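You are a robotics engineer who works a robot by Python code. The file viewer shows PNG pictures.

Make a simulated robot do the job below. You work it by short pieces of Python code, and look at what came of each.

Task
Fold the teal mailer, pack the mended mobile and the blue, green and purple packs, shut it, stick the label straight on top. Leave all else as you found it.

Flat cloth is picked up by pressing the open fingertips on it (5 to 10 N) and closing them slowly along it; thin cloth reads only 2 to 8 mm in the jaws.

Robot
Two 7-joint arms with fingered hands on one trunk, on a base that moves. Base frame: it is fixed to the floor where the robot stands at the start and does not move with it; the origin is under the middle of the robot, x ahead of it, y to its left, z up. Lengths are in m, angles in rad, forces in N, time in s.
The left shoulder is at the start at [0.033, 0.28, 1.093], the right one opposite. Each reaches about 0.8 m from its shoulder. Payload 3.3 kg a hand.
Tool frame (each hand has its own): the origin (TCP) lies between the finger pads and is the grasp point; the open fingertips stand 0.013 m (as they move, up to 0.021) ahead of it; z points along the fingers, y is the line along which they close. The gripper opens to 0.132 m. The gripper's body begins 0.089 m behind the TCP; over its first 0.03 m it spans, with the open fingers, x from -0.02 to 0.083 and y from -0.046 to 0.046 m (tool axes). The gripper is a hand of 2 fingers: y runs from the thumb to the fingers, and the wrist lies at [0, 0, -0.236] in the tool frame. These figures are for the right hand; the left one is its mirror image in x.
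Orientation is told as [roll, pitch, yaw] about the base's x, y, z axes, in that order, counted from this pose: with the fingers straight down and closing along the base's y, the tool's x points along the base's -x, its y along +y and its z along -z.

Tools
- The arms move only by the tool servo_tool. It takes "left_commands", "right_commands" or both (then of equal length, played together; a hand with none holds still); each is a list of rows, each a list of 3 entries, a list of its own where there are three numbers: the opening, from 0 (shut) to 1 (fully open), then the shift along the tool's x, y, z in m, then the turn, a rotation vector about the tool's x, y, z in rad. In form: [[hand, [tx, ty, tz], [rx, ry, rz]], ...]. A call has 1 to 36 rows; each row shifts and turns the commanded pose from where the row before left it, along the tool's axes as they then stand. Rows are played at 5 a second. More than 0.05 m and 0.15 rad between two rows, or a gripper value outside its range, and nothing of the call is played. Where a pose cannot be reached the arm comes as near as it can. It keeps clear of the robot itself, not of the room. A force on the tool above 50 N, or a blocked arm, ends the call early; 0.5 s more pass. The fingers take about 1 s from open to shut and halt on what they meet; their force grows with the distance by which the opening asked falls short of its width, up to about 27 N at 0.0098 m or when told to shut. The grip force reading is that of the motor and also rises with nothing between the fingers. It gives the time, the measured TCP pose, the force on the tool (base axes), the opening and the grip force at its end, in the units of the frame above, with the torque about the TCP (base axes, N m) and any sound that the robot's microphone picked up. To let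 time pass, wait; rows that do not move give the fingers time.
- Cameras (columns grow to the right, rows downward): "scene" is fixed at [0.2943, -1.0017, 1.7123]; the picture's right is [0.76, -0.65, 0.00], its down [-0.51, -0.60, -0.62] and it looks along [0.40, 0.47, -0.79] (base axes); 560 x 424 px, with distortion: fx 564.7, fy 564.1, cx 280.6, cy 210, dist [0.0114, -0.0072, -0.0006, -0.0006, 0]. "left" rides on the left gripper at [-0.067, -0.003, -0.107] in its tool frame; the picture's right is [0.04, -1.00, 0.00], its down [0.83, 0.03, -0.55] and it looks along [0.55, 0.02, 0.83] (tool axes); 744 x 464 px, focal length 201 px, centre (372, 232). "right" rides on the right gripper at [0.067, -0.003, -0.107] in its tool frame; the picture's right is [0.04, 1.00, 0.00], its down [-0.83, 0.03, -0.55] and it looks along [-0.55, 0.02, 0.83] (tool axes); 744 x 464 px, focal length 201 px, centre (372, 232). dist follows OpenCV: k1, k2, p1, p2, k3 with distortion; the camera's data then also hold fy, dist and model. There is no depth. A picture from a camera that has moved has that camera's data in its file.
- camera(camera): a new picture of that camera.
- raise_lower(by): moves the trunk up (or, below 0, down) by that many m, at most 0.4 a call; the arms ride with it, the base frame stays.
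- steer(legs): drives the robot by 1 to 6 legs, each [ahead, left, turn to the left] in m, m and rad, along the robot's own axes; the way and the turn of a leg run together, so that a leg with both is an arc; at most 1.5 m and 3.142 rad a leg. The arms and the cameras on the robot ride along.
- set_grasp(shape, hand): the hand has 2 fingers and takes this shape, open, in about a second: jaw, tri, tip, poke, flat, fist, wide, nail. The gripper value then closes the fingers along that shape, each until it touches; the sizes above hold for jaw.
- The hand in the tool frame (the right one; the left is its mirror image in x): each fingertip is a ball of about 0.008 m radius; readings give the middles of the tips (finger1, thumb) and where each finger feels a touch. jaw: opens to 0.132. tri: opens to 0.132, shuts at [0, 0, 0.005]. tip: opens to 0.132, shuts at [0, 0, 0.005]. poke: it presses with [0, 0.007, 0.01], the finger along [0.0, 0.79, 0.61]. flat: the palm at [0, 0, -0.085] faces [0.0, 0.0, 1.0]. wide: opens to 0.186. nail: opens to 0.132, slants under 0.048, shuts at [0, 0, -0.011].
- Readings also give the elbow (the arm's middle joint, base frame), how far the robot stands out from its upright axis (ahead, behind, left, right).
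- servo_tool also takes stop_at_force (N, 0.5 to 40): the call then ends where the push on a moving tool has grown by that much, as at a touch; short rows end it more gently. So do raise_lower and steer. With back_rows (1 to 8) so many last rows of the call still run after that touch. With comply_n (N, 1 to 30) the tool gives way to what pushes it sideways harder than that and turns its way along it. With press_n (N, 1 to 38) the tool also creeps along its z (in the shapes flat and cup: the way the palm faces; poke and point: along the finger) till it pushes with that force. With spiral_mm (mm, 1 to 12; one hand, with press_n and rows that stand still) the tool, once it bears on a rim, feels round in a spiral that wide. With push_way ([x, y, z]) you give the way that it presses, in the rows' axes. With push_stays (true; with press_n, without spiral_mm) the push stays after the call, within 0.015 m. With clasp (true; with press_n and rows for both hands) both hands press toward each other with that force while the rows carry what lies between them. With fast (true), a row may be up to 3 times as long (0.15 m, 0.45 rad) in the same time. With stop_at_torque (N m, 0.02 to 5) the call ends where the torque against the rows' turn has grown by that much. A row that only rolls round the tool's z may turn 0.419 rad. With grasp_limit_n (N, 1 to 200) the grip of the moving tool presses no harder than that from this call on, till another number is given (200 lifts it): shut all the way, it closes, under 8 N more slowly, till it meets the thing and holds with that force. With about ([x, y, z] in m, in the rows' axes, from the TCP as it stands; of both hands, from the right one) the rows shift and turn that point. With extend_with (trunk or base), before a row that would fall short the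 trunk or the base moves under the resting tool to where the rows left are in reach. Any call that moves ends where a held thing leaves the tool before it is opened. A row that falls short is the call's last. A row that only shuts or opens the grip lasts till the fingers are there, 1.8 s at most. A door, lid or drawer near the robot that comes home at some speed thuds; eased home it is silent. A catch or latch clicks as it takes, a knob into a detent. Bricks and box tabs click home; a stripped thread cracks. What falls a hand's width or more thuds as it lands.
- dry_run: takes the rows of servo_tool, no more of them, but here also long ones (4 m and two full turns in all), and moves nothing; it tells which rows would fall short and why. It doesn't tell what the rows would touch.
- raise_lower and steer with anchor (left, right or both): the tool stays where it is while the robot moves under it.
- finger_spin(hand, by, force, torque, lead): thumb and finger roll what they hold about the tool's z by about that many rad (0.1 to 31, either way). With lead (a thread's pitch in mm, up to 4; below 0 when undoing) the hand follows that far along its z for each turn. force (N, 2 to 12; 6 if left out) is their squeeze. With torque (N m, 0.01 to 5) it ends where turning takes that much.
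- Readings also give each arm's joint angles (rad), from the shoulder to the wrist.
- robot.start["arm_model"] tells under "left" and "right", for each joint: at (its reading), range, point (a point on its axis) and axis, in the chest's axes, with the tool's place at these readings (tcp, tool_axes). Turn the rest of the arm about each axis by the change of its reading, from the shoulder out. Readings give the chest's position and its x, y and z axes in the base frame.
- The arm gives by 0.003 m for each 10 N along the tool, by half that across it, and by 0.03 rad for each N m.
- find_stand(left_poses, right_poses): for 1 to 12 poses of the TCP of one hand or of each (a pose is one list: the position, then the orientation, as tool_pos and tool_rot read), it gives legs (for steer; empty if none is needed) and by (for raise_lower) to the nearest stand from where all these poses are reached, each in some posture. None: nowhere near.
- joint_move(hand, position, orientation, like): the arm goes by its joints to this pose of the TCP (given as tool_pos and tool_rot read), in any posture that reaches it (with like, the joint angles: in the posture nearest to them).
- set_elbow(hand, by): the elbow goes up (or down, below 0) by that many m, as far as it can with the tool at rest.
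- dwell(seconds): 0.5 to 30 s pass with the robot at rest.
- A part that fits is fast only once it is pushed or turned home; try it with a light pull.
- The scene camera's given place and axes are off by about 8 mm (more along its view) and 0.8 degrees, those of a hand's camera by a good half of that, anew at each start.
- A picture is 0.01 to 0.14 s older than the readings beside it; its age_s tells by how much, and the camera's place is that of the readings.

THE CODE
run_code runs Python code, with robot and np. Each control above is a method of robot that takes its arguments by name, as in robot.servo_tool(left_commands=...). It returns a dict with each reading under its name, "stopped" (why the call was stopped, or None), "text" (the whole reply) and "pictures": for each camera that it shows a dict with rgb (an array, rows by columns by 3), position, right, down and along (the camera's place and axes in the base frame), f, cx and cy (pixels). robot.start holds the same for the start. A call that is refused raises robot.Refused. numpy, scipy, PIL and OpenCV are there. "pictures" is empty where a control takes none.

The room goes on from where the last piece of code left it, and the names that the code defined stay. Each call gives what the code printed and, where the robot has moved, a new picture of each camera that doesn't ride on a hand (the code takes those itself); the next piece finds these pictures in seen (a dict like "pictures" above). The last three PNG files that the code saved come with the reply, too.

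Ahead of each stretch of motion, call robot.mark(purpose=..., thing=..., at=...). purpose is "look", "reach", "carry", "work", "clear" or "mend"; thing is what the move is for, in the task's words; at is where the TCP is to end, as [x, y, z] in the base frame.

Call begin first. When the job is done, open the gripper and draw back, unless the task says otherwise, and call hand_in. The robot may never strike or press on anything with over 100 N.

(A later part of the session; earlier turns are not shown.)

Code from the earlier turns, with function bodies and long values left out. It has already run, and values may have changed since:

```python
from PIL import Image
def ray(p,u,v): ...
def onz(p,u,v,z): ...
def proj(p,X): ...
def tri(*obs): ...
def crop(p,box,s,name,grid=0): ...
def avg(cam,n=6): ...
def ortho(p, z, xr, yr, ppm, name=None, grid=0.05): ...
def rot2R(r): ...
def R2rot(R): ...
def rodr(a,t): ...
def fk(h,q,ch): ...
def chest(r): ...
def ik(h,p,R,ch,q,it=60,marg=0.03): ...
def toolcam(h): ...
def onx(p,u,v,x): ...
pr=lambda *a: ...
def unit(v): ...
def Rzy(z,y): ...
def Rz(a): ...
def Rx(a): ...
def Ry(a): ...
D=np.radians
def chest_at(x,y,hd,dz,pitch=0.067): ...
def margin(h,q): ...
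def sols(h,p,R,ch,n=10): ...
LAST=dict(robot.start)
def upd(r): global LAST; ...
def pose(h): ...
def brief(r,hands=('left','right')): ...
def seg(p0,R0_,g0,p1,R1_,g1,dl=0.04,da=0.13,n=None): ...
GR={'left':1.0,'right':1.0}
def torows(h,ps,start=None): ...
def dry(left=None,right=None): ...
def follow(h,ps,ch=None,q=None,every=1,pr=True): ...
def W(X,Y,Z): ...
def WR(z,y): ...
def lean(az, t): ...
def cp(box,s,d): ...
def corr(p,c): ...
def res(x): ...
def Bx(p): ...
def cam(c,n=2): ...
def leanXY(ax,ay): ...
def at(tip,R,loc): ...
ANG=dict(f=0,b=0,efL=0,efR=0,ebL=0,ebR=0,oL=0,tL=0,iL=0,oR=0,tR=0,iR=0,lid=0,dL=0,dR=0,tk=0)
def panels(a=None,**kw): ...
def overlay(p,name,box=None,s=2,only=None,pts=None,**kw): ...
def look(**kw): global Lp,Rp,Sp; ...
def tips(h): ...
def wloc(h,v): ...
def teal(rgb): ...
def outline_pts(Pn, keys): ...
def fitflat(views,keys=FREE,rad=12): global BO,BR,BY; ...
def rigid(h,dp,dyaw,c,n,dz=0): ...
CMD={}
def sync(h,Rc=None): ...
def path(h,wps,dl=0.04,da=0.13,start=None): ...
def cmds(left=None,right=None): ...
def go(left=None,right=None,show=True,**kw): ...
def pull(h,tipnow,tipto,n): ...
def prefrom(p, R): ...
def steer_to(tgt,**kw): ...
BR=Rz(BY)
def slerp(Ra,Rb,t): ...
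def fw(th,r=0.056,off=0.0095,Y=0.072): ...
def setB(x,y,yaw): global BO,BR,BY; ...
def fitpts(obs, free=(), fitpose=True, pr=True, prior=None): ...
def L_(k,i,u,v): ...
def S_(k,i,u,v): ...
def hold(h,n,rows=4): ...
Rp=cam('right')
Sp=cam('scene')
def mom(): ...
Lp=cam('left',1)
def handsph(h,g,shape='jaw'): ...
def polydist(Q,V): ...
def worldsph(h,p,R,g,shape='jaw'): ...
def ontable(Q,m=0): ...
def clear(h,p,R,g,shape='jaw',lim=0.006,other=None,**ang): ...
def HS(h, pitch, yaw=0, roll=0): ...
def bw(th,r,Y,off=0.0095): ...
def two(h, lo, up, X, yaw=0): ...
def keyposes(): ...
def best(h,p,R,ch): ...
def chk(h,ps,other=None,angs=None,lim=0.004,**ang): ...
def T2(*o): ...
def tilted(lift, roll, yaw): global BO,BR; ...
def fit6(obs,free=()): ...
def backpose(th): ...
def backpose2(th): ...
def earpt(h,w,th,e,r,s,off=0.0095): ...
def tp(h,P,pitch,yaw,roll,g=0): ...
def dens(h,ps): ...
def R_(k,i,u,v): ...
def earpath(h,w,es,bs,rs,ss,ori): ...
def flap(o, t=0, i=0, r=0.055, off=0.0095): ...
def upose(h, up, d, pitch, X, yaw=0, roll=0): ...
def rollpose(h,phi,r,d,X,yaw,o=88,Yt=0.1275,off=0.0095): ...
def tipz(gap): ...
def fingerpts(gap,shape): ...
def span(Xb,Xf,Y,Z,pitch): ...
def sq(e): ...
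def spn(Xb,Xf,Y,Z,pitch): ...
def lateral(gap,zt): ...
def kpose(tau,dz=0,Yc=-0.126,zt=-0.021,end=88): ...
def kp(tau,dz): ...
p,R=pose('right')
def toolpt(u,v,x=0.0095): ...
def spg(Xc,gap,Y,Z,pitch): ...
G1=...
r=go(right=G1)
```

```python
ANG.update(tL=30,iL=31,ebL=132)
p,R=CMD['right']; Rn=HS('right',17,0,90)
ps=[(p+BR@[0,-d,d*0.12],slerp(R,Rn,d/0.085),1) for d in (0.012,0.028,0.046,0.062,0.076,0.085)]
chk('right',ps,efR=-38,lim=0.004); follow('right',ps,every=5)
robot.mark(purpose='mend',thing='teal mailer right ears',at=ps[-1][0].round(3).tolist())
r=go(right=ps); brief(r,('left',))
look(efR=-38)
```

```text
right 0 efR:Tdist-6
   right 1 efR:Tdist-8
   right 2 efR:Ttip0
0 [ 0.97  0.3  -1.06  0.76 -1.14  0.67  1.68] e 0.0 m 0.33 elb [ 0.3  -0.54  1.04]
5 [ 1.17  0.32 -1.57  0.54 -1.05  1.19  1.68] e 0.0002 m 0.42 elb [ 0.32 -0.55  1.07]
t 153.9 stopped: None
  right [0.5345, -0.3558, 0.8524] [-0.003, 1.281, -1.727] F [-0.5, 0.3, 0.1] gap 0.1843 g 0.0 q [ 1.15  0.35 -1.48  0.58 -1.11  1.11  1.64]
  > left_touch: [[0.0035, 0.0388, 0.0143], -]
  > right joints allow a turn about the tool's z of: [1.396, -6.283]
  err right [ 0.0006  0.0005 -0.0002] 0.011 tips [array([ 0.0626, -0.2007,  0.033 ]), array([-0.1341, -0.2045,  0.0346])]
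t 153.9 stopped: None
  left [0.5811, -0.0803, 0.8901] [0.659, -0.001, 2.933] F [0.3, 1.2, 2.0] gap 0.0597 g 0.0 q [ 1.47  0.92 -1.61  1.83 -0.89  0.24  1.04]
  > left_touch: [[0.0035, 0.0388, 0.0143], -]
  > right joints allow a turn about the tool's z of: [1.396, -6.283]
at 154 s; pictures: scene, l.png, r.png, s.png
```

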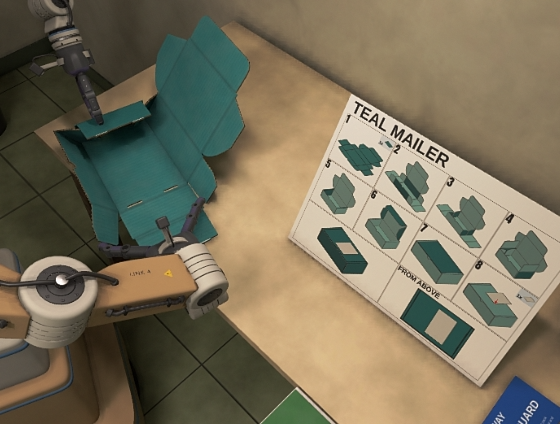

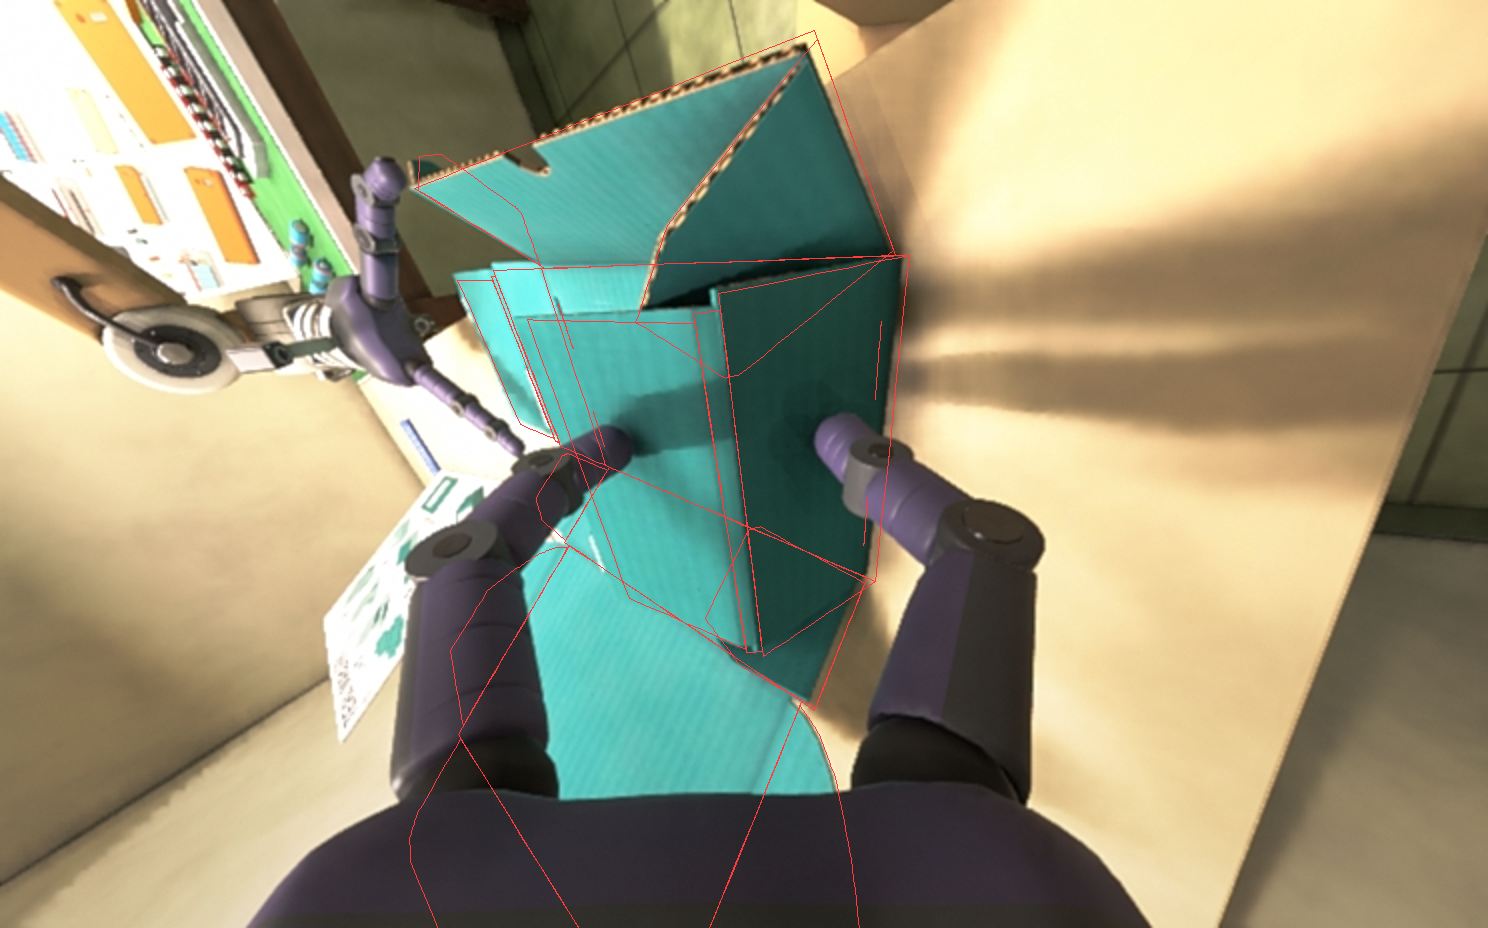

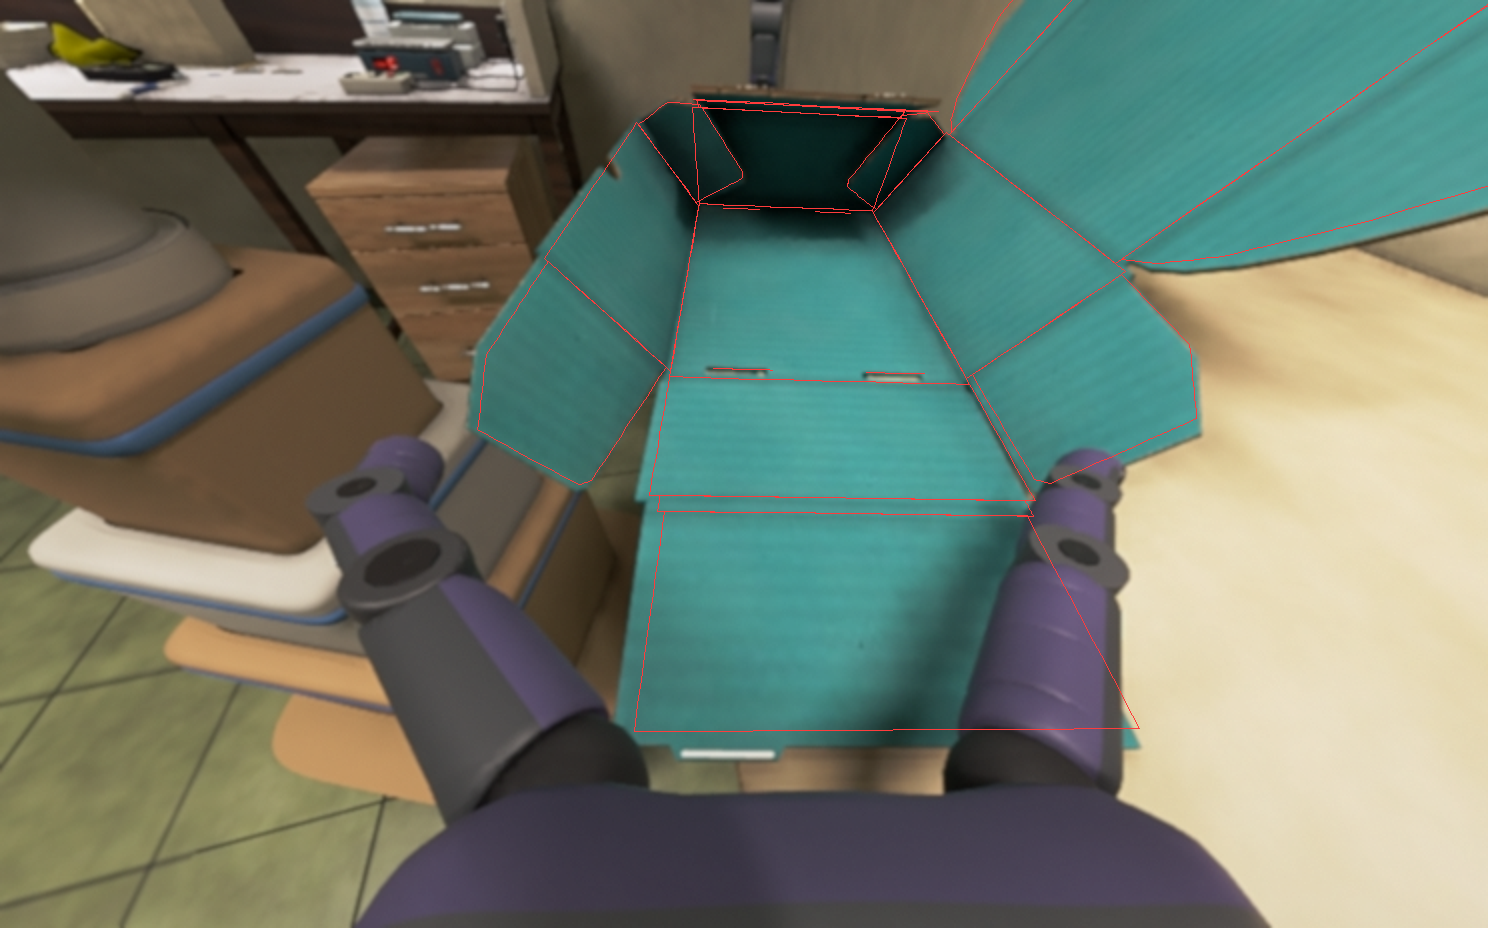

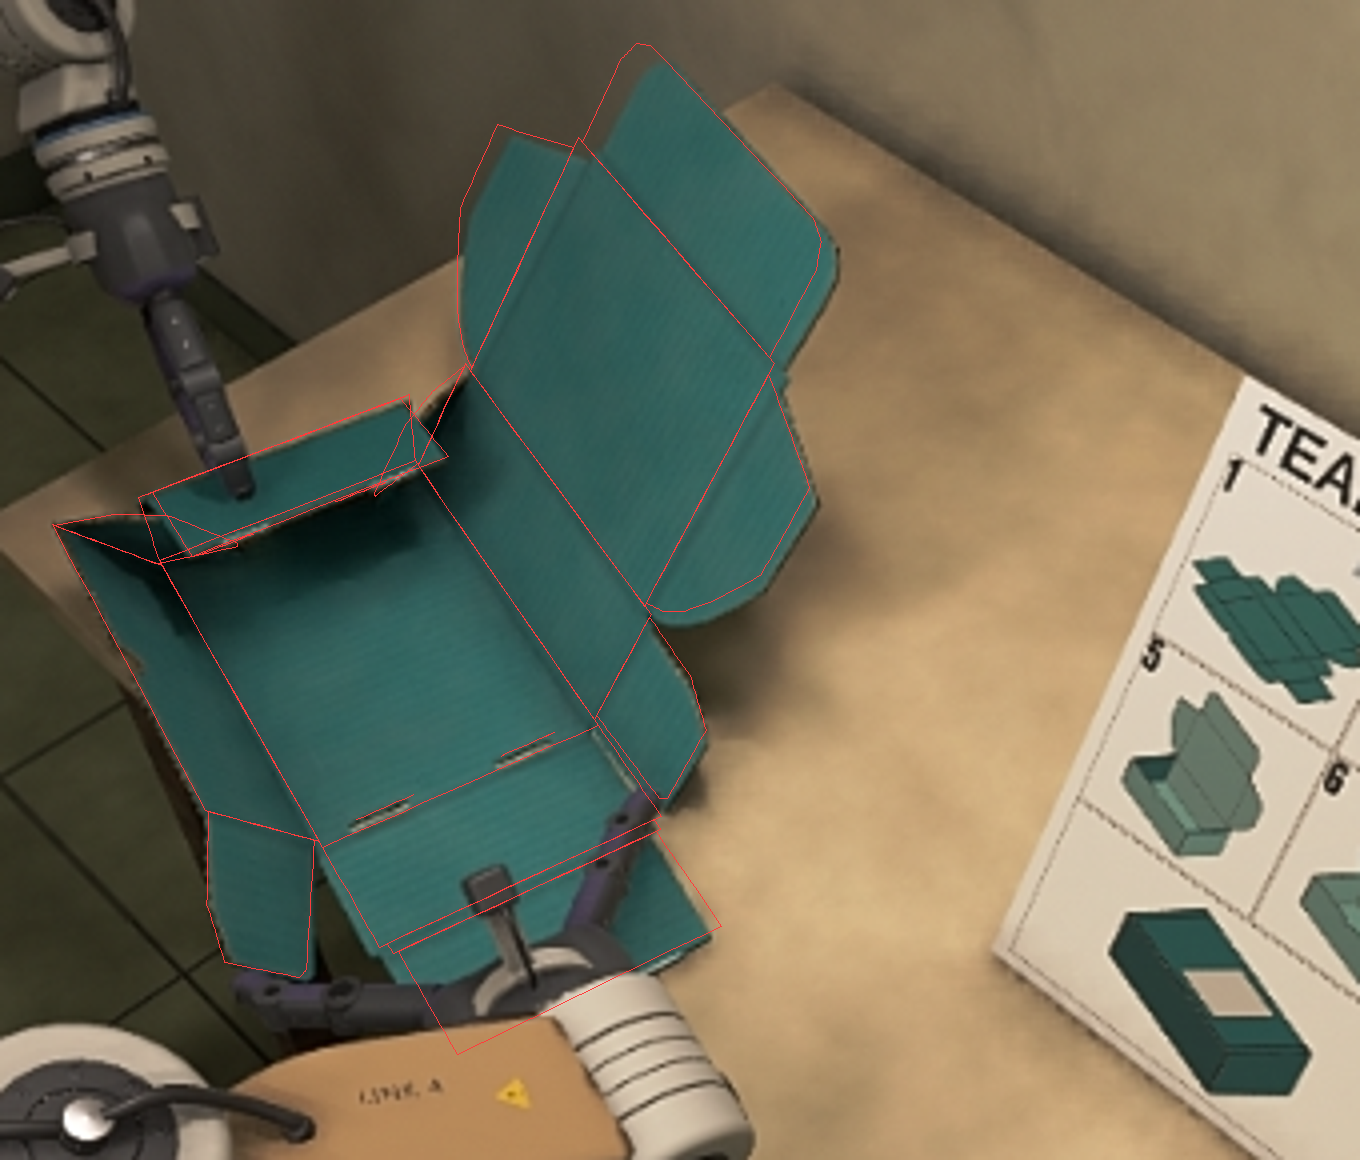

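```python
ANG.update(efR=-38)
fitpts([R_('sR-1',1,707,372),R_('sR-1',0,768,375),R_('sR1',0,862,376),R_('sR1',1,922,378),R_('oR',3,637,500),R_('iR',3,613,744),R_('iR',2,1140,747),R_('efR',3,470,430),R_('efR',2,583,490),R_('ebR',3,1202,435),R_('f',3,540,250),R_('b',3,1135,275),
 S_('iR',2,712,938),S_('dL',5,513,137),S_('dR',5,819,501),S_('ebR',3,707,745),S_('f',2,54,524),S_('efR',3,225,963),L_('f',2,807,45),L_('oL',0,903,258),L_('b',2,808,705),L_('oL',3,711,291),L_('oL',2,760,652),S_('iL',2,443,460)],free=('f','b','efR','ebR','oL','iL'))
print(tips('left'),tips('right'))
WT=np.array([0,-0.101,-0.0135])
def thumbpose(P,pitch,yaw,zf):
    # wide-open right hand by its thumb ball; zf: height of the finger ball
    roll=90-np.degrees(np.arcsin((zf-P[2])/0.202/np.cos(D(pitch)))); R=HS('right',pitch,yaw,roll)
    return at(W(*P),R,WT),R,1.0
f0=ANG['f']
E_=lambda e,r,s,off=0.0095: Bx(earpt('right','f',f0,e,r,s,off))
H1=[thumbpose((-0.14,-0.197,0.02),16,3,0.03),thumbpose((-0.146,-0.185,0.004),16,7,0.024),thumbpose((-0.143,-0.17,-0.008),16,10,0.02),thumbpose(E_(-40,0.027,0.062,0.014),16,12,0.018)]
H2=[thumbpose(E_(e,r_,0.061),16,y_,0.016) for e,r_,y_ in ((-33,0.026,11.5),(-24,0.025,10.5),(-15,0.024,9.5),(-7,0.023,9),(0,0.0225,8.5),(4,0.022,7.5))]
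for p,R,g in H1+H2: print(Bx(p+R@WT).round(3),Bx(p+R@[0,0.101,-0.0115]).round(3))
chk('right',H1+H2,angs=[{}]*4+[dict(efR=e) for e in (-33,-24,-15,-7,0,4)],lim=0.005); follow('right',H1+H2,every=3); dry(right=H1+H2);
```

```text
pose [ 0.5948 -0.1741 -0.1584] {'f': 52.1, 'b': 52.9, 'efR': -29.9, 'ebR': -5.1, 'oL': 109.9, 'iL': 29.6} res [ 0.4 -0.3 -0.1 -0.8  0.4  0.4 -0.3  0.4  0.8 -0.   0.6 -0.7 -3.8 -0.   0.1  0.5 -3.5  0.2 -1.4 -0.1 -0.5  3.5 -3.2  2.5  1.2 -0.5  0.  -1.2  0.  -0.4  1.1
 -1.2  0.4 -0.   2.  -0.4 -1.7  0.1 -0.3 -0.6 -0.4 -0.2  0.6  1.4 -2.3 -0.   1.6 -0.3]
[array([-0.0304,  0.0567,  0.0881]), array([-0.0266,  0.1173,  0.0406])] [array([ 0.0665, -0.1966,  0.033 ]), array([-0.1302, -0.203 ,  0.0346])]
[-0.14  -0.197  0.02 ] [ 0.062 -0.203  0.029]
[-0.146 -0.185  0.004] [ 0.054 -0.202  0.023]
[-0.143 -0.17  -0.008] [ 0.056 -0.195  0.019]
[-0.131 -0.15  -0.01 ] [ 0.066 -0.182  0.017]
[-0.123 -0.158 -0.005] [ 0.075 -0.19   0.015]
[-0.117 -0.164 -0.001] [ 0.082 -0.194  0.015]
[-0.109 -0.168  0.004] [ 0.09  -0.196  0.015]
[-0.102 -0.171  0.008] [ 0.098 -0.199  0.015]
[-0.096 -0.173  0.012] [ 0.104 -0.2    0.015]
[-0.093 -0.174  0.014] [ 0.108 -0.197  0.015]
   right 3 efR:Tmid-7 iR:palm4
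   right 4 efR:Tdist-7
   right 5 efR:Tdist-9
   right 6 efR:Tdist-8
   right 7 efR:Tdist-6
   right 8 efR:Tdist-5
   right 9 efR:Tdist-4
0 [ 1.05  0.39 -1.28  0.63 -1.17  0.96  1.53] e 0.0001 m 0.3 elb [ 0.29 -0.56  1.05]
3 [ 0.76  0.4  -0.79  0.9  -1.12  0.51  1.53] e 0.0 m 0.34 elb [ 0.25 -0.56  1.  ]
6 [ 1.01  0.3  -1.17  0.51 -1.11  0.87  1.53] e 0.0001 m 0.35 elb [ 0.3  -0.54  1.04]
9 [ 1.11  0.23 -1.53  0.38 -0.84  1.17  1.83] e 0.0001 m 0.35 elb [ 0.32 -0.52  1.06]
DRY 10 every row is in reach
right fingertips at the last pose, as now bent (base frame): [[0.669, -0.383, 0.836], [0.478, -0.331, 0.836]]
at 154 s; pictures: scene
```

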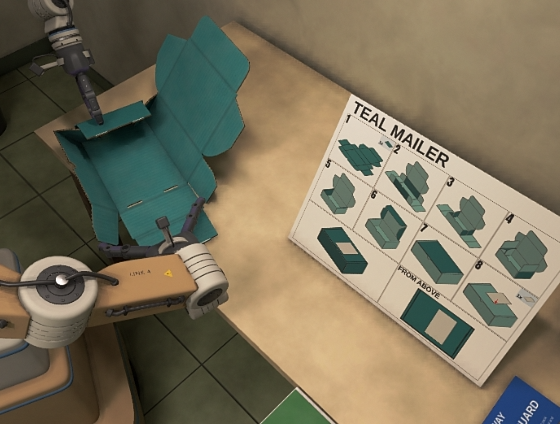

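```python
H1=[thumbpose((-0.138,-0.2,0.022),18,3,0.03),thumbpose((-0.145,-0.19,0.009),19,6,0.025),thumbpose((-0.144,-0.176,0.0),19,9,0.022),thumbpose((-0.138,-0.163,-0.002),19,11,0.02)]
H2=[thumbpose(E_(e,r_,0.062,0.013),19,y_,0.018) for e,r_,y_ in ((-24,0.031,10.5),(-16,0.029,9.5),(-8,0.027,9),(-1,0.026,8.5),(5,0.025,7.5),(11,0.024,6.5))]
for p,R,g in H1+H2: print(Bx(p+R@WT).round(3),Bx(p+R@[0,0.101,-0.0115]).round(3))
chk('right',H1+H2,angs=[{}]*4+[dict(efR=e) for e in (-24,-16,-8,-1,5,11)],lim=0.005)
hold('left',4,rows=2)
robot.mark(purpose='mend',thing='teal mailer right ears',at=H2[-1][0].round(3).tolist())
r=go(right=H1+H2); brief(r,('left',))
look(efR=12)
```

```text
[-0.138 -0.2    0.022] [ 0.064 -0.206  0.029]
[-0.145 -0.19   0.009] [ 0.056 -0.204  0.024]
[-0.144 -0.176  0.   ] [ 0.056 -0.198  0.021]
[-0.138 -0.163 -0.002] [ 0.061 -0.192  0.019]
[-0.123 -0.163  0.002] [ 0.076 -0.193  0.017]
[-0.116 -0.168  0.005] [ 0.084 -0.195  0.017]
[-0.109 -0.172  0.008] [ 0.092 -0.198  0.017]
[-0.102 -0.174  0.012] [ 0.098 -0.2    0.017]
[-0.096 -0.175  0.015] [ 0.104 -0.198  0.017]
[-0.09  -0.175  0.018] [ 0.11  -0.196  0.017]
   right 3 efR:Tdist1
   right 4 efR:Tdist-7
   right 5 efR:Tdist-5
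   right 6 efR:Tdist-4
   right 7 efR:Tdist-2
   right 8 efR:Tdist-1
   right 9 efR:Tdist1
t 154.7 stopped: None
  left [0.5818, -0.0803, 0.889] [0.662, 0.0, 2.933] F [-0.2, 0.2, 2.6] gap 0.0598 g 0.0 q [ 1.46  0.92 -1.61  1.83 -0.89  0.24  1.03]
  > left_mean force: [-0.09, 1.02, 2.12]
  > left_touch: [[0.003, 0.0404, 0.0154], -]
  > right_mean force: [-0.1, -0.15, 0.27]
  > left joints allow a turn about the tool's z of: [4.189, -2.094]
[array([-0.0292,  0.0566,  0.0855]), array([-0.0259,  0.1173,  0.0394])]
t 157.1 stopped: None
  right [0.579, -0.3471, 0.8359] [0.01, 1.245, -1.837] F [-0.3, -0.6, 0.5] gap 0.1844 g 0.1 q [ 1.13  0.25 -1.46  0.45 -0.95  1.05  1.78]
  > left_touch: [[0.0029, 0.0398, 0.0142], -]
  > right joints allow a turn about the tool's z of: [1.222, -6.283]
  err right [0.0005 0.0007 0.    ] 0.008 tips [array([ 0.1074, -0.1928,  0.0171]), array([-0.0894, -0.1762,  0.0181])]
t 157.1 stopped: None
  left [0.5821, -0.0819, 0.888] [0.663, 0.0, 2.933] F [0.9, 0.3, 4.5] gap 0.0595 g 0.1 q [ 1.46  0.92 -1.61  1.83 -0.88  0.24  1.03]
  > left_touch: [[0.0029, 0.0398, 0.0142], -]
  > right joints allow a turn about the tool's z of: [1.222, -6.283]
at 157 s; pictures: scene, l.png, r.png, s.png
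```

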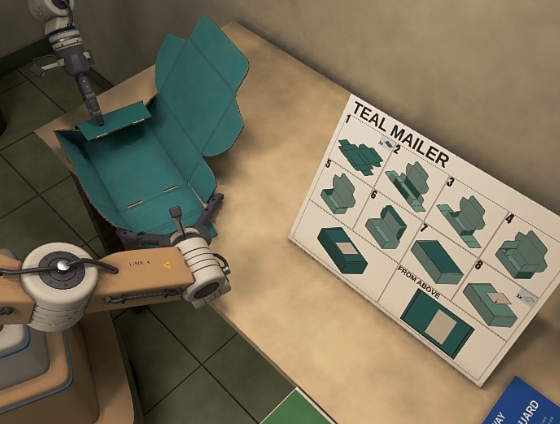

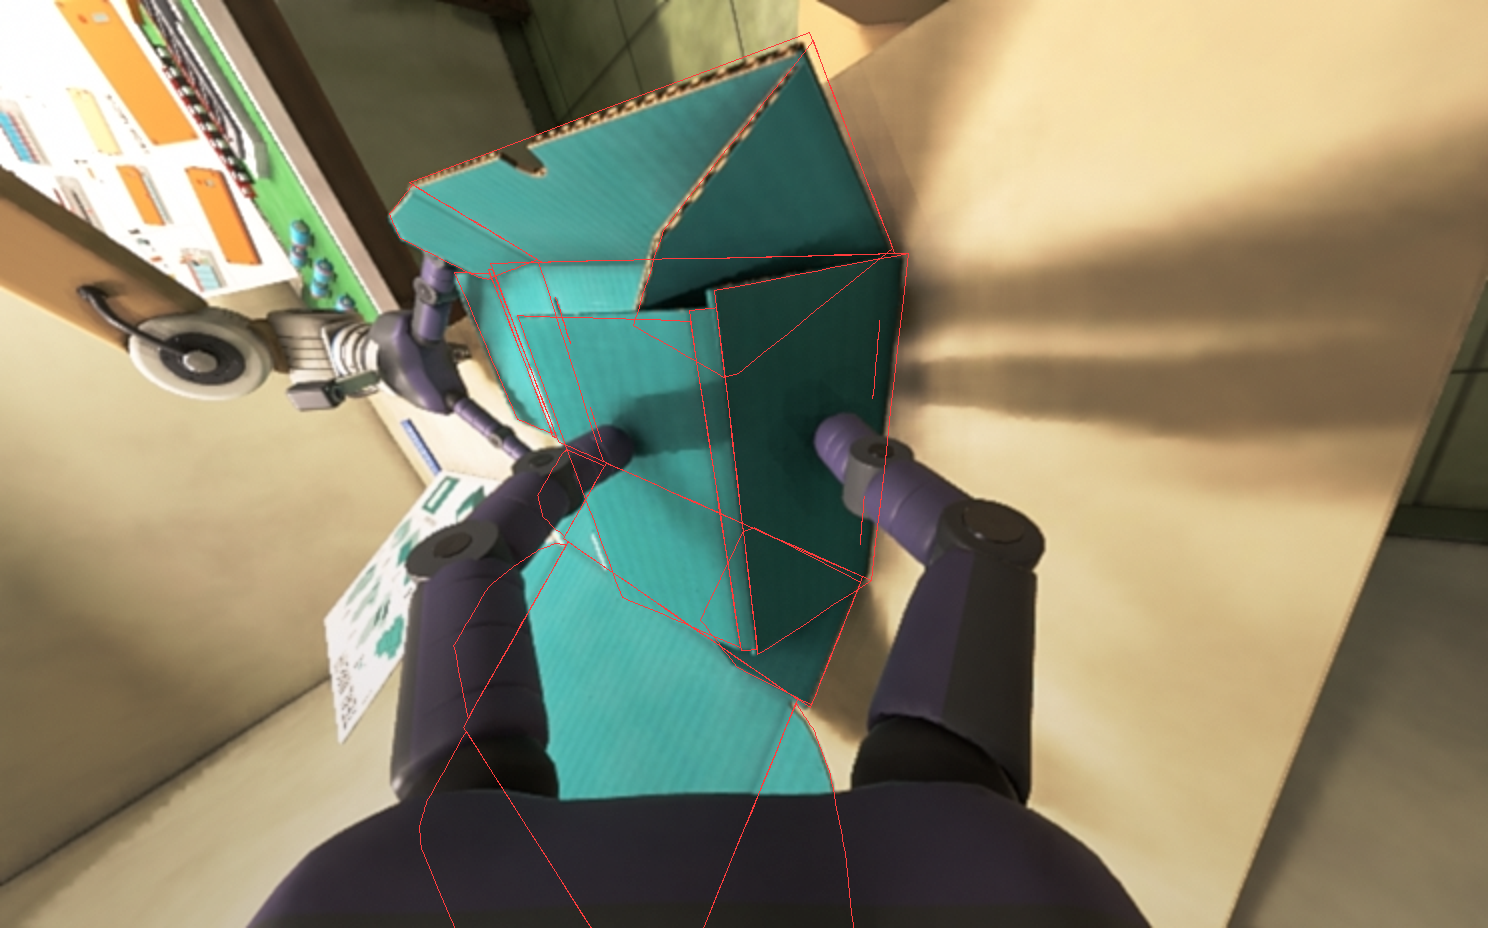

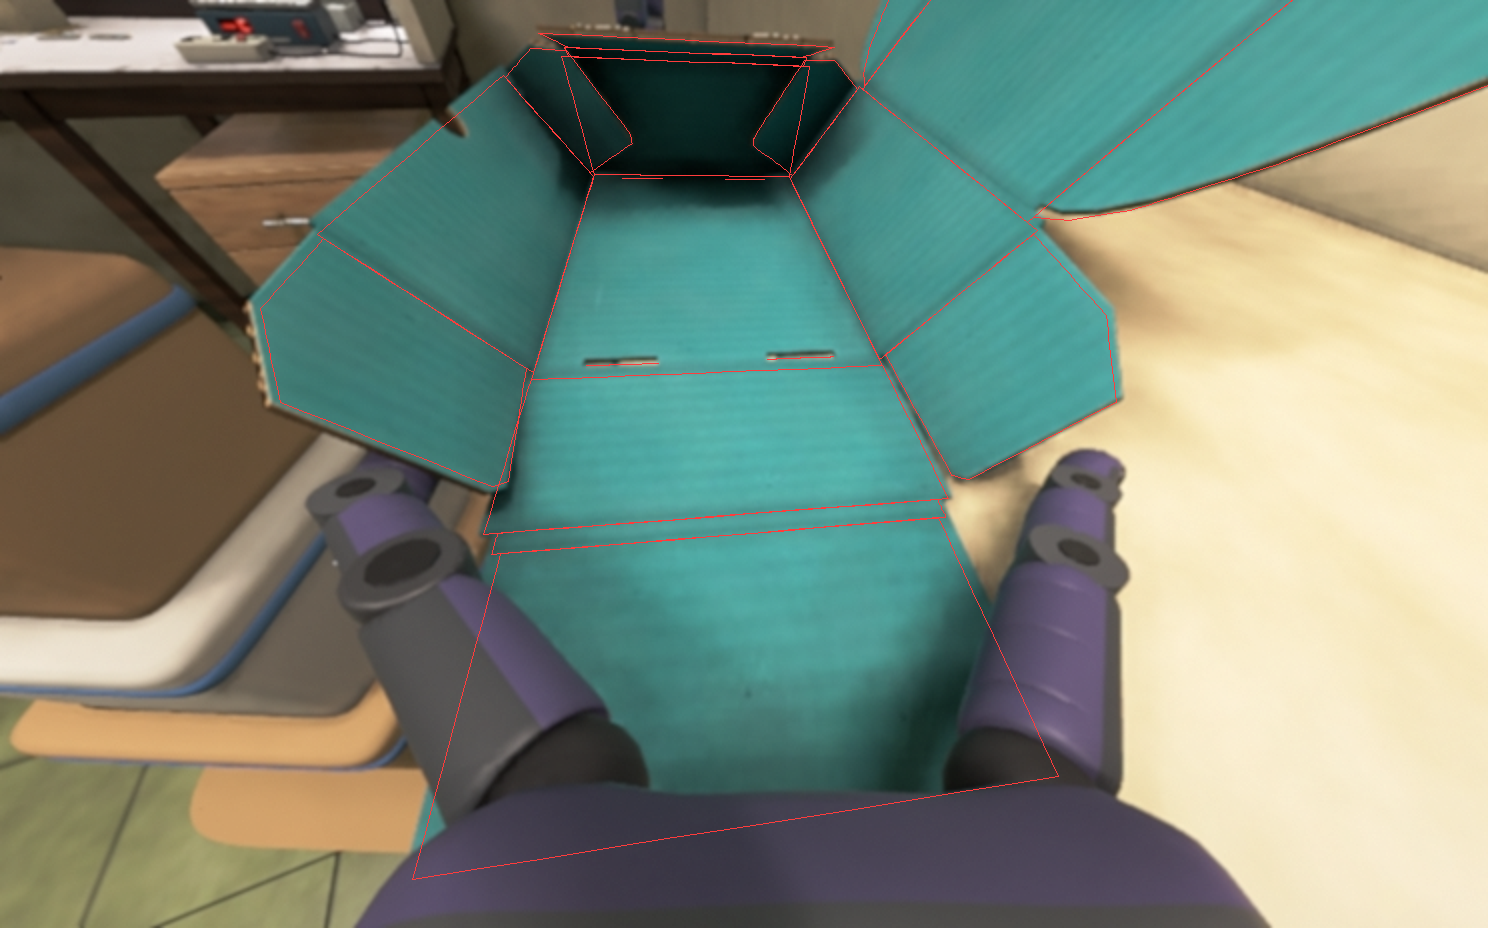

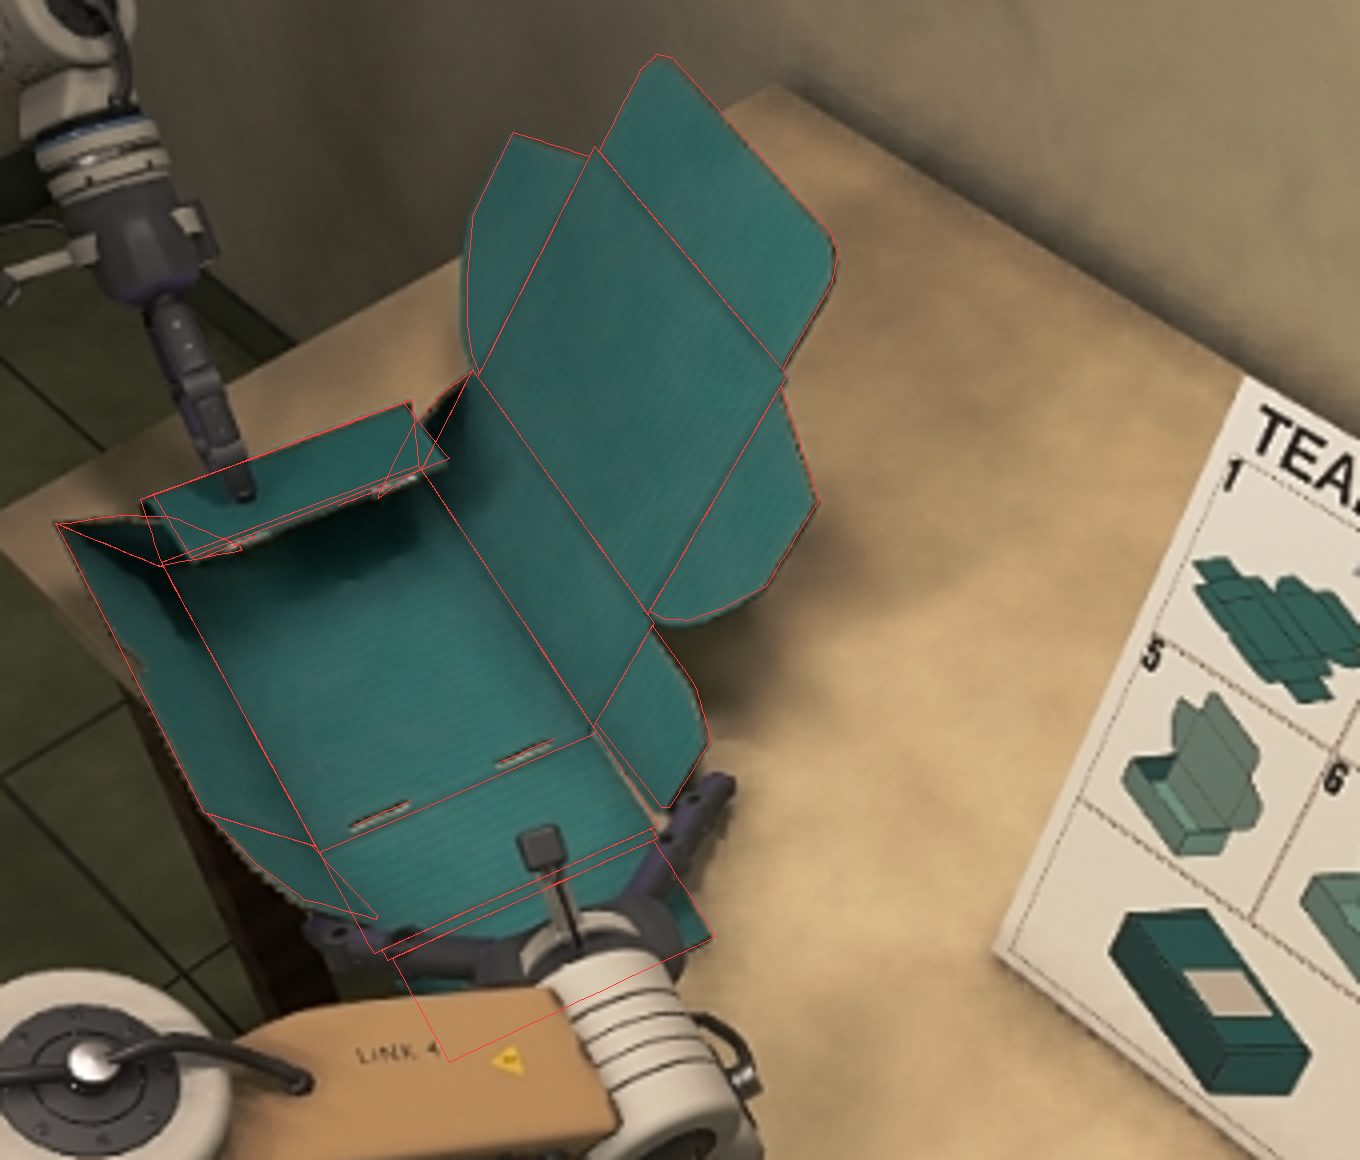

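```python
H3=[thumbpose(P_,pt,y_,zf) for P_,pt,y_,zf in (((-0.087,-0.173,0.018),19,5,0.0155),((-0.086,-0.171,0.017),19.5,2.5,0.014),((-0.087,-0.167,0.016),20,0.5,0.014),((-0.091,-0.157,0.015),20.5,0,0.014),((-0.095,-0.145,0.015),21,0,0.014),((-0.099,-0.132,0.0145),21.5,0,0.014),((-0.101,-0.121,0.014),22,0,0.014),((-0.101,-0.112,0.014),22,0,0.014),((-0.101,-0.106,0.014),22,0,0.014))]
chk('right',H3,angs=[dict(efR=a_,ebR=b_) for a_,b_ in ((14,-5),(16,-5),(18,-4),(20,3),(25,13),(32,27),(42,40),(49,48),(54,53))],lim=0.003); follow('right',H3,every=4)
robot.mark(purpose='reach',thing='teal mailer front and back walls',at=H3[-1][0].round(3).tolist())
r=go(right=H3,stop_at_force=4); brief(r,('left',))
look(efR=52,ebR=52)
```

```text
right 0 efR:Tdist0
   right 1 efR:Tdist1
   right 2 efR:Tdist2 ebR:Fdist-1
   right 3 efR:Tmid-1 ebR:Fmid-5
   right 4 efR:Tmid-2 ebR:Fmid-7
   right 5 efR:Tprox-3 ebR:Fprox-6
   right 6 efR:Tprox0 ebR:Fprox-2
   right 7 f:Tdist-0 efR:Tdist-0 b:Fdist0 ebR:Fdist0
   right 8 f:Tdist-3 efR:Tdist-3 b:Fdist-3 ebR:Fdist-3
0 [ 1.16  0.18 -1.66  0.35 -0.74  1.22  1.97] e 0.0001 m 0.32 elb [ 0.33 -0.51  1.07]
4 [ 1.18  0.1  -1.74  0.36 -0.68  1.22  2.03] e 0.0001 m 0.32 elb [ 0.34 -0.49  1.07]
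8 [ 1.16  0.07 -1.58  0.42 -0.85  1.02  1.9 ] e 0.0001 m 0.39 elb [ 0.34 -0.48  1.07]
t 161.7 stopped: None
  right [0.5824, -0.2671, 0.8307] [0.008, 1.192, -1.737] F [0.8, -2.9, -0.2] gap 0.1852 g 0.1 q [ 1.15  0.09 -1.49  0.45 -0.92  0.95  1.84]
  > left_touch: [[0.0019, 0.0385, 0.0144], [0.0008, -0.0344, 0.0116]]
  > right_touch: [[0.0041, 0.08, -0.0204], -]
  > right joints allow a turn about the tool's z of: [1.222, -6.283]
  err right [ 0.0023 -0.0007 -0.0003] 0.016 tips [array([ 0.1023, -0.105 ,  0.0124]), array([-0.0984, -0.1066,  0.0138])]
t 161.7 stopped: None
  left [0.5833, -0.0804, 0.8836] [0.659, -0.003, 2.931] F [-0.4, 2.9, 2.6] gap 0.0591 g 0.1 q [ 1.45  0.92 -1.62  1.82 -0.88  0.23  1.02]
  > left_touch: [[0.0019, 0.0385, 0.0144], [0.0008, -0.0344, 0.0116]]
  > right_touch: [[0.0041, 0.08, -0.0204], -]
  > right joints allow a turn about the tool's z of: [1.222, -6.283]
at 162 s; pictures: scene, l.png, r.png, s.png
```

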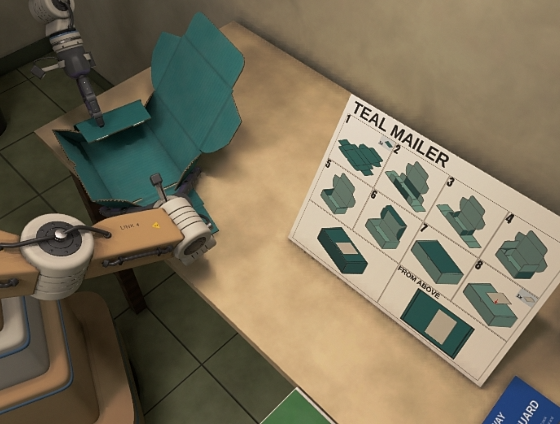

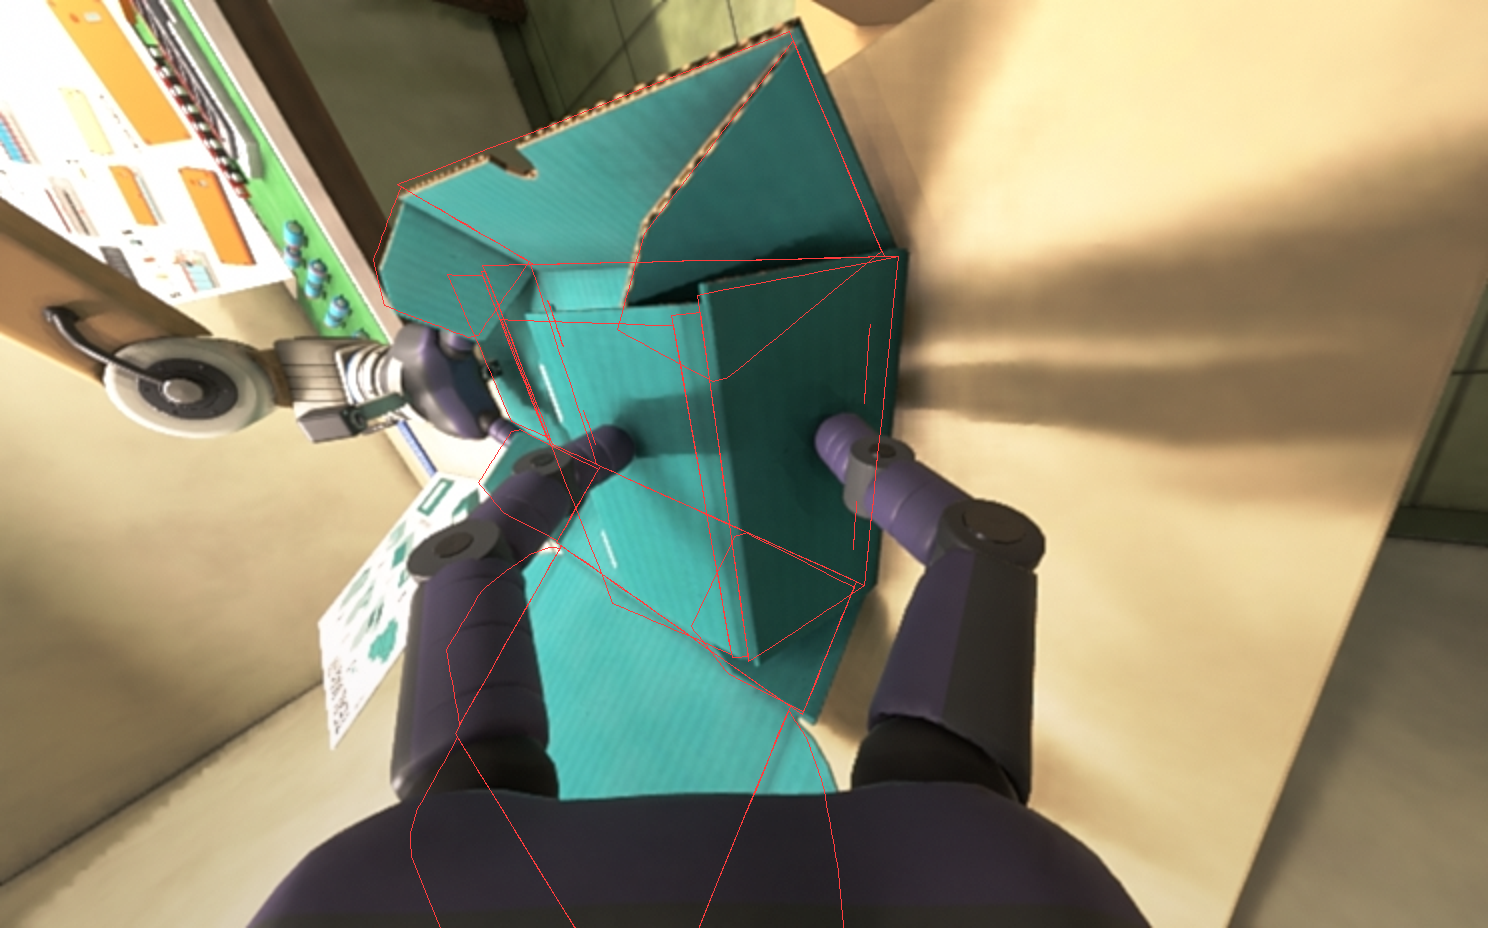

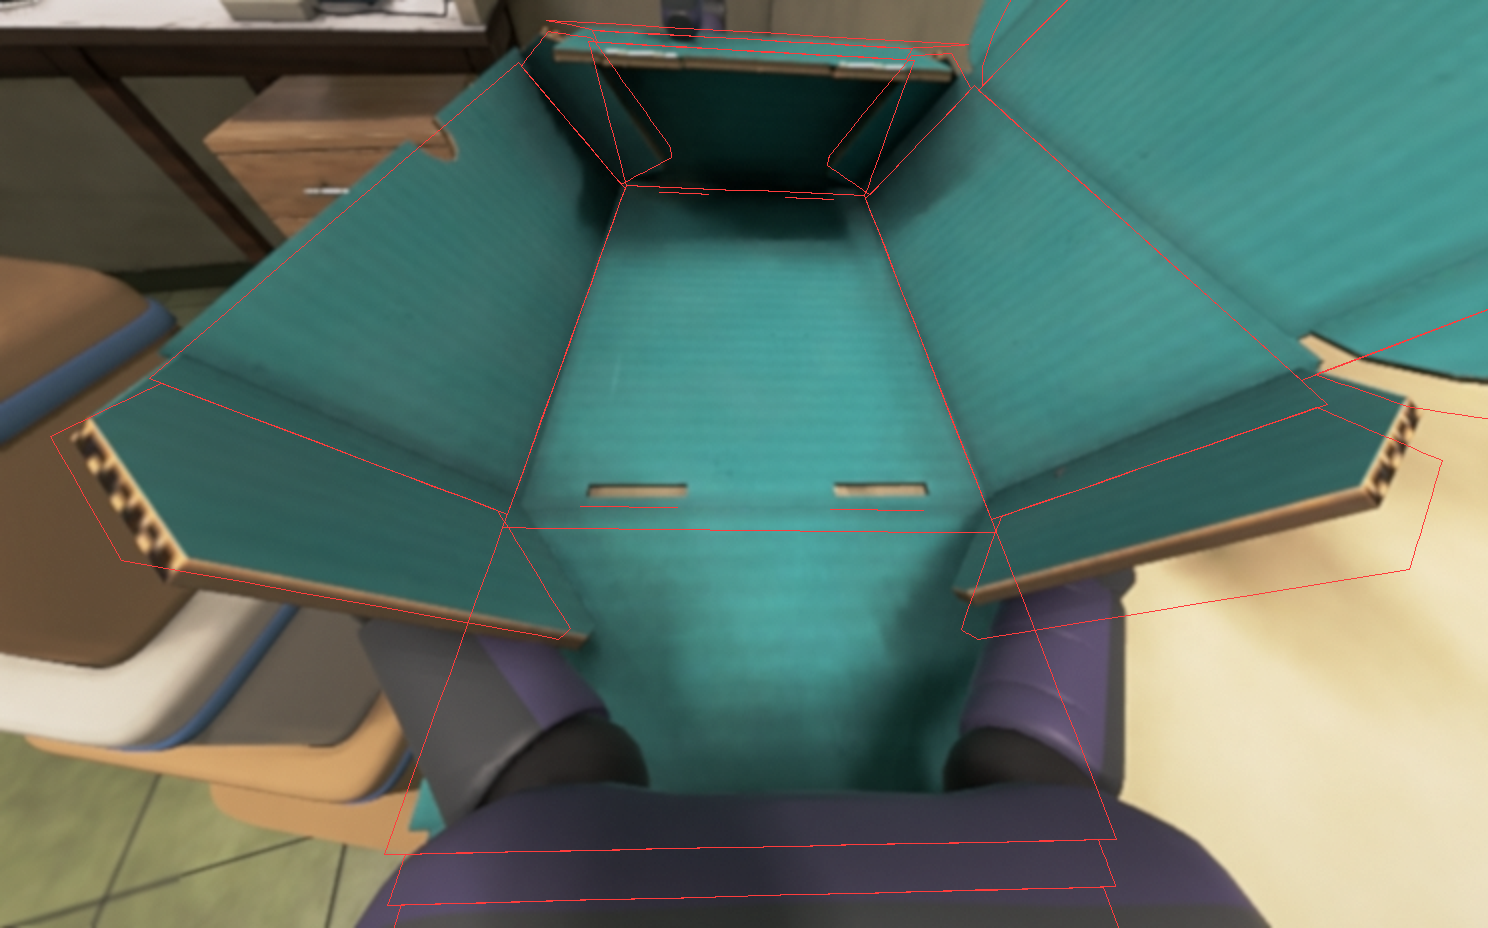

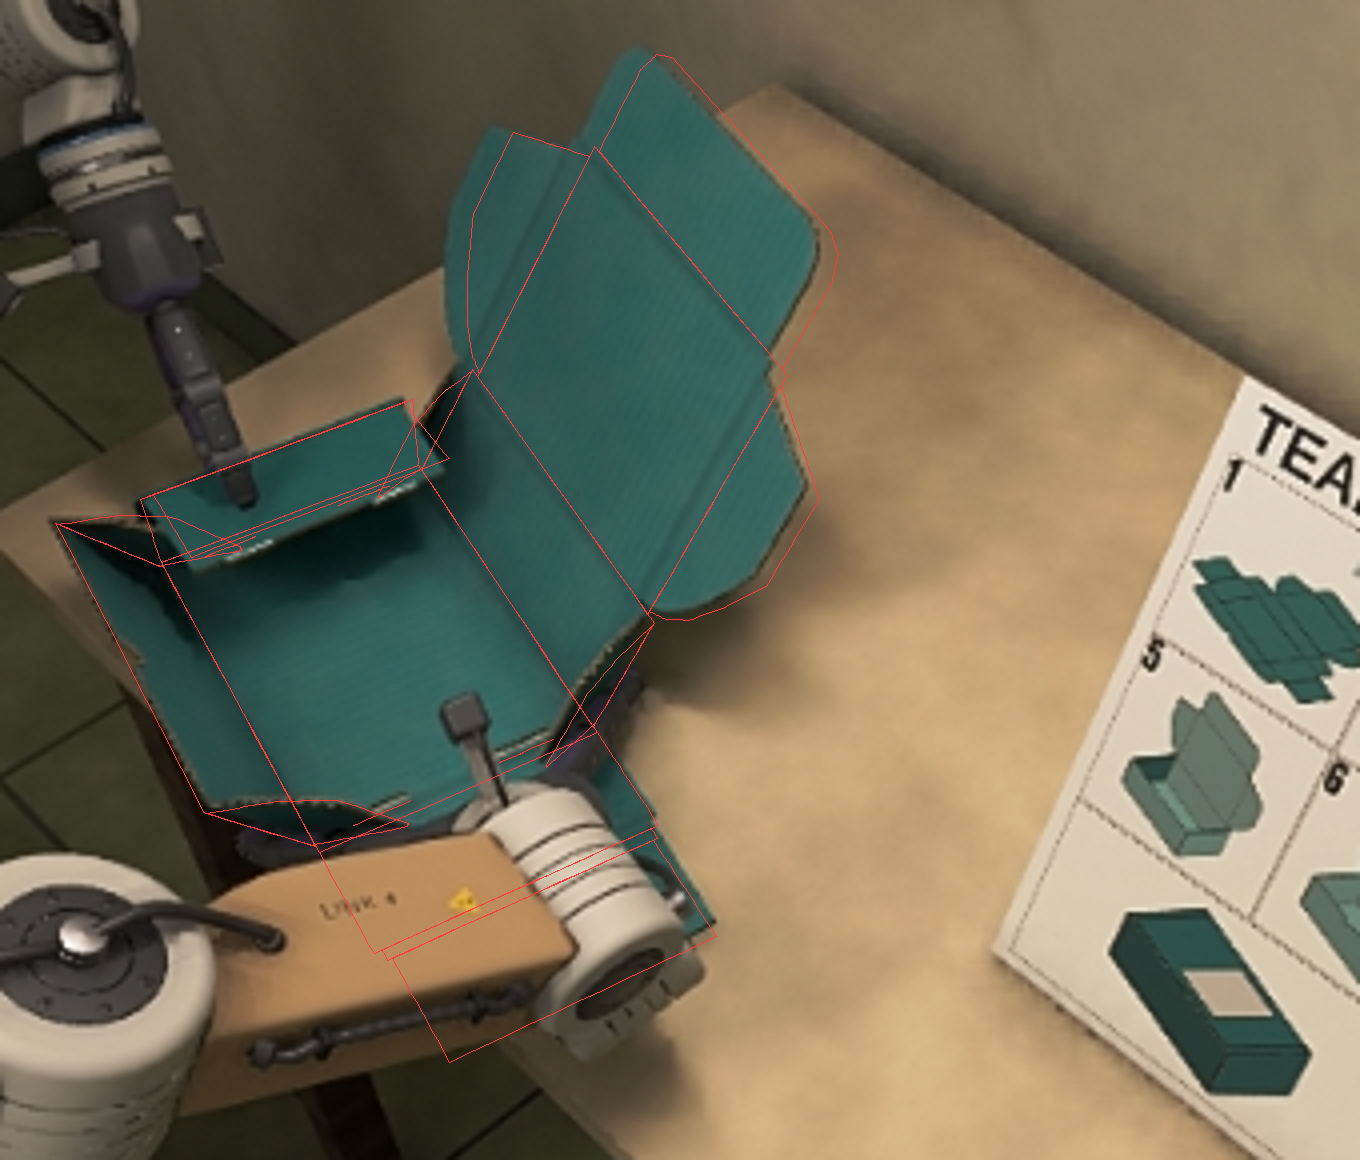

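```python
ANG.update(efR=52,ebR=55,iL=40)
fitpts([R_('sR-1',1,588,491),R_('sR-1',0,687,491),R_('sR1',0,834,490),R_('sR1',1,928,490),R_('efR',3,186,562),R_('efR',4,90,420),R_('ebR',3,1366,488),R_('ebR',4,1407,400),R_('f',3,162,352),R_('b',3,1322,365),R_('iL',3,556,53),R_('iL',2,952,70),
 S_('iR',2,716,925),S_('dL',5,491,128),S_('dR',5,809,486),S_('f',2,50,517),L_('f',2,797,20),L_('oL',0,907,251),L_('b',2,815,722),L_('oL',3,702,284),L_('oL',2,757,664),S_('iL',2,446,472),L_('iL',3,525,315)],free=('f','b','efR','ebR','oL','iL'))
sync('left',CMD['left'][1]); print(tips('left'),tips('right'),Bx(CMD['left'][0]),Bx(pose('left')[0]))
overlay(Rp,'r.png',box=(230,0,530,130),s=5)
Image.fromarray(Sp['rgb']).crop((45,80,175,170)).resize((1300,900),Image.BICUBIC).save('s.png')
```

```text
pose [ 0.5955 -0.1693 -0.1384] {'f': 53.7, 'b': 52.6, 'efR': 48.8, 'ebR': 55.0, 'oL': 111.4, 'iL': 33.8} res [ 0.8  2.5 -0.6  2.3  0.5  2.5 -1.2  2.3 -0.2 -0.2  4.3  6.2 -0.2  0.  -1.1  4.7  5.9  6.6 -5.9  7.8 -1.  -0.2  0.8  1.3  1.1 -0.6  2.8 -0.3  2.2  0.   0.5
  0.7  0.4 -0.3  1.4 -1.7  0.4 -0.3  0.7  1.2  0.5 -0.1  0.6 -1.5 -0.2 -0.7]
[array([-0.0267,  0.0537,  0.0806]), array([-0.0221,  0.1132,  0.0341])] [array([ 0.1001, -0.1119,  0.0124]), array([-0.1005, -0.1094,  0.0138])] [-0.0261  0.0859  0.061 ] [-0.0243  0.0864  0.0615]
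at 162 s; pictures: scene, r.png, s.png
```

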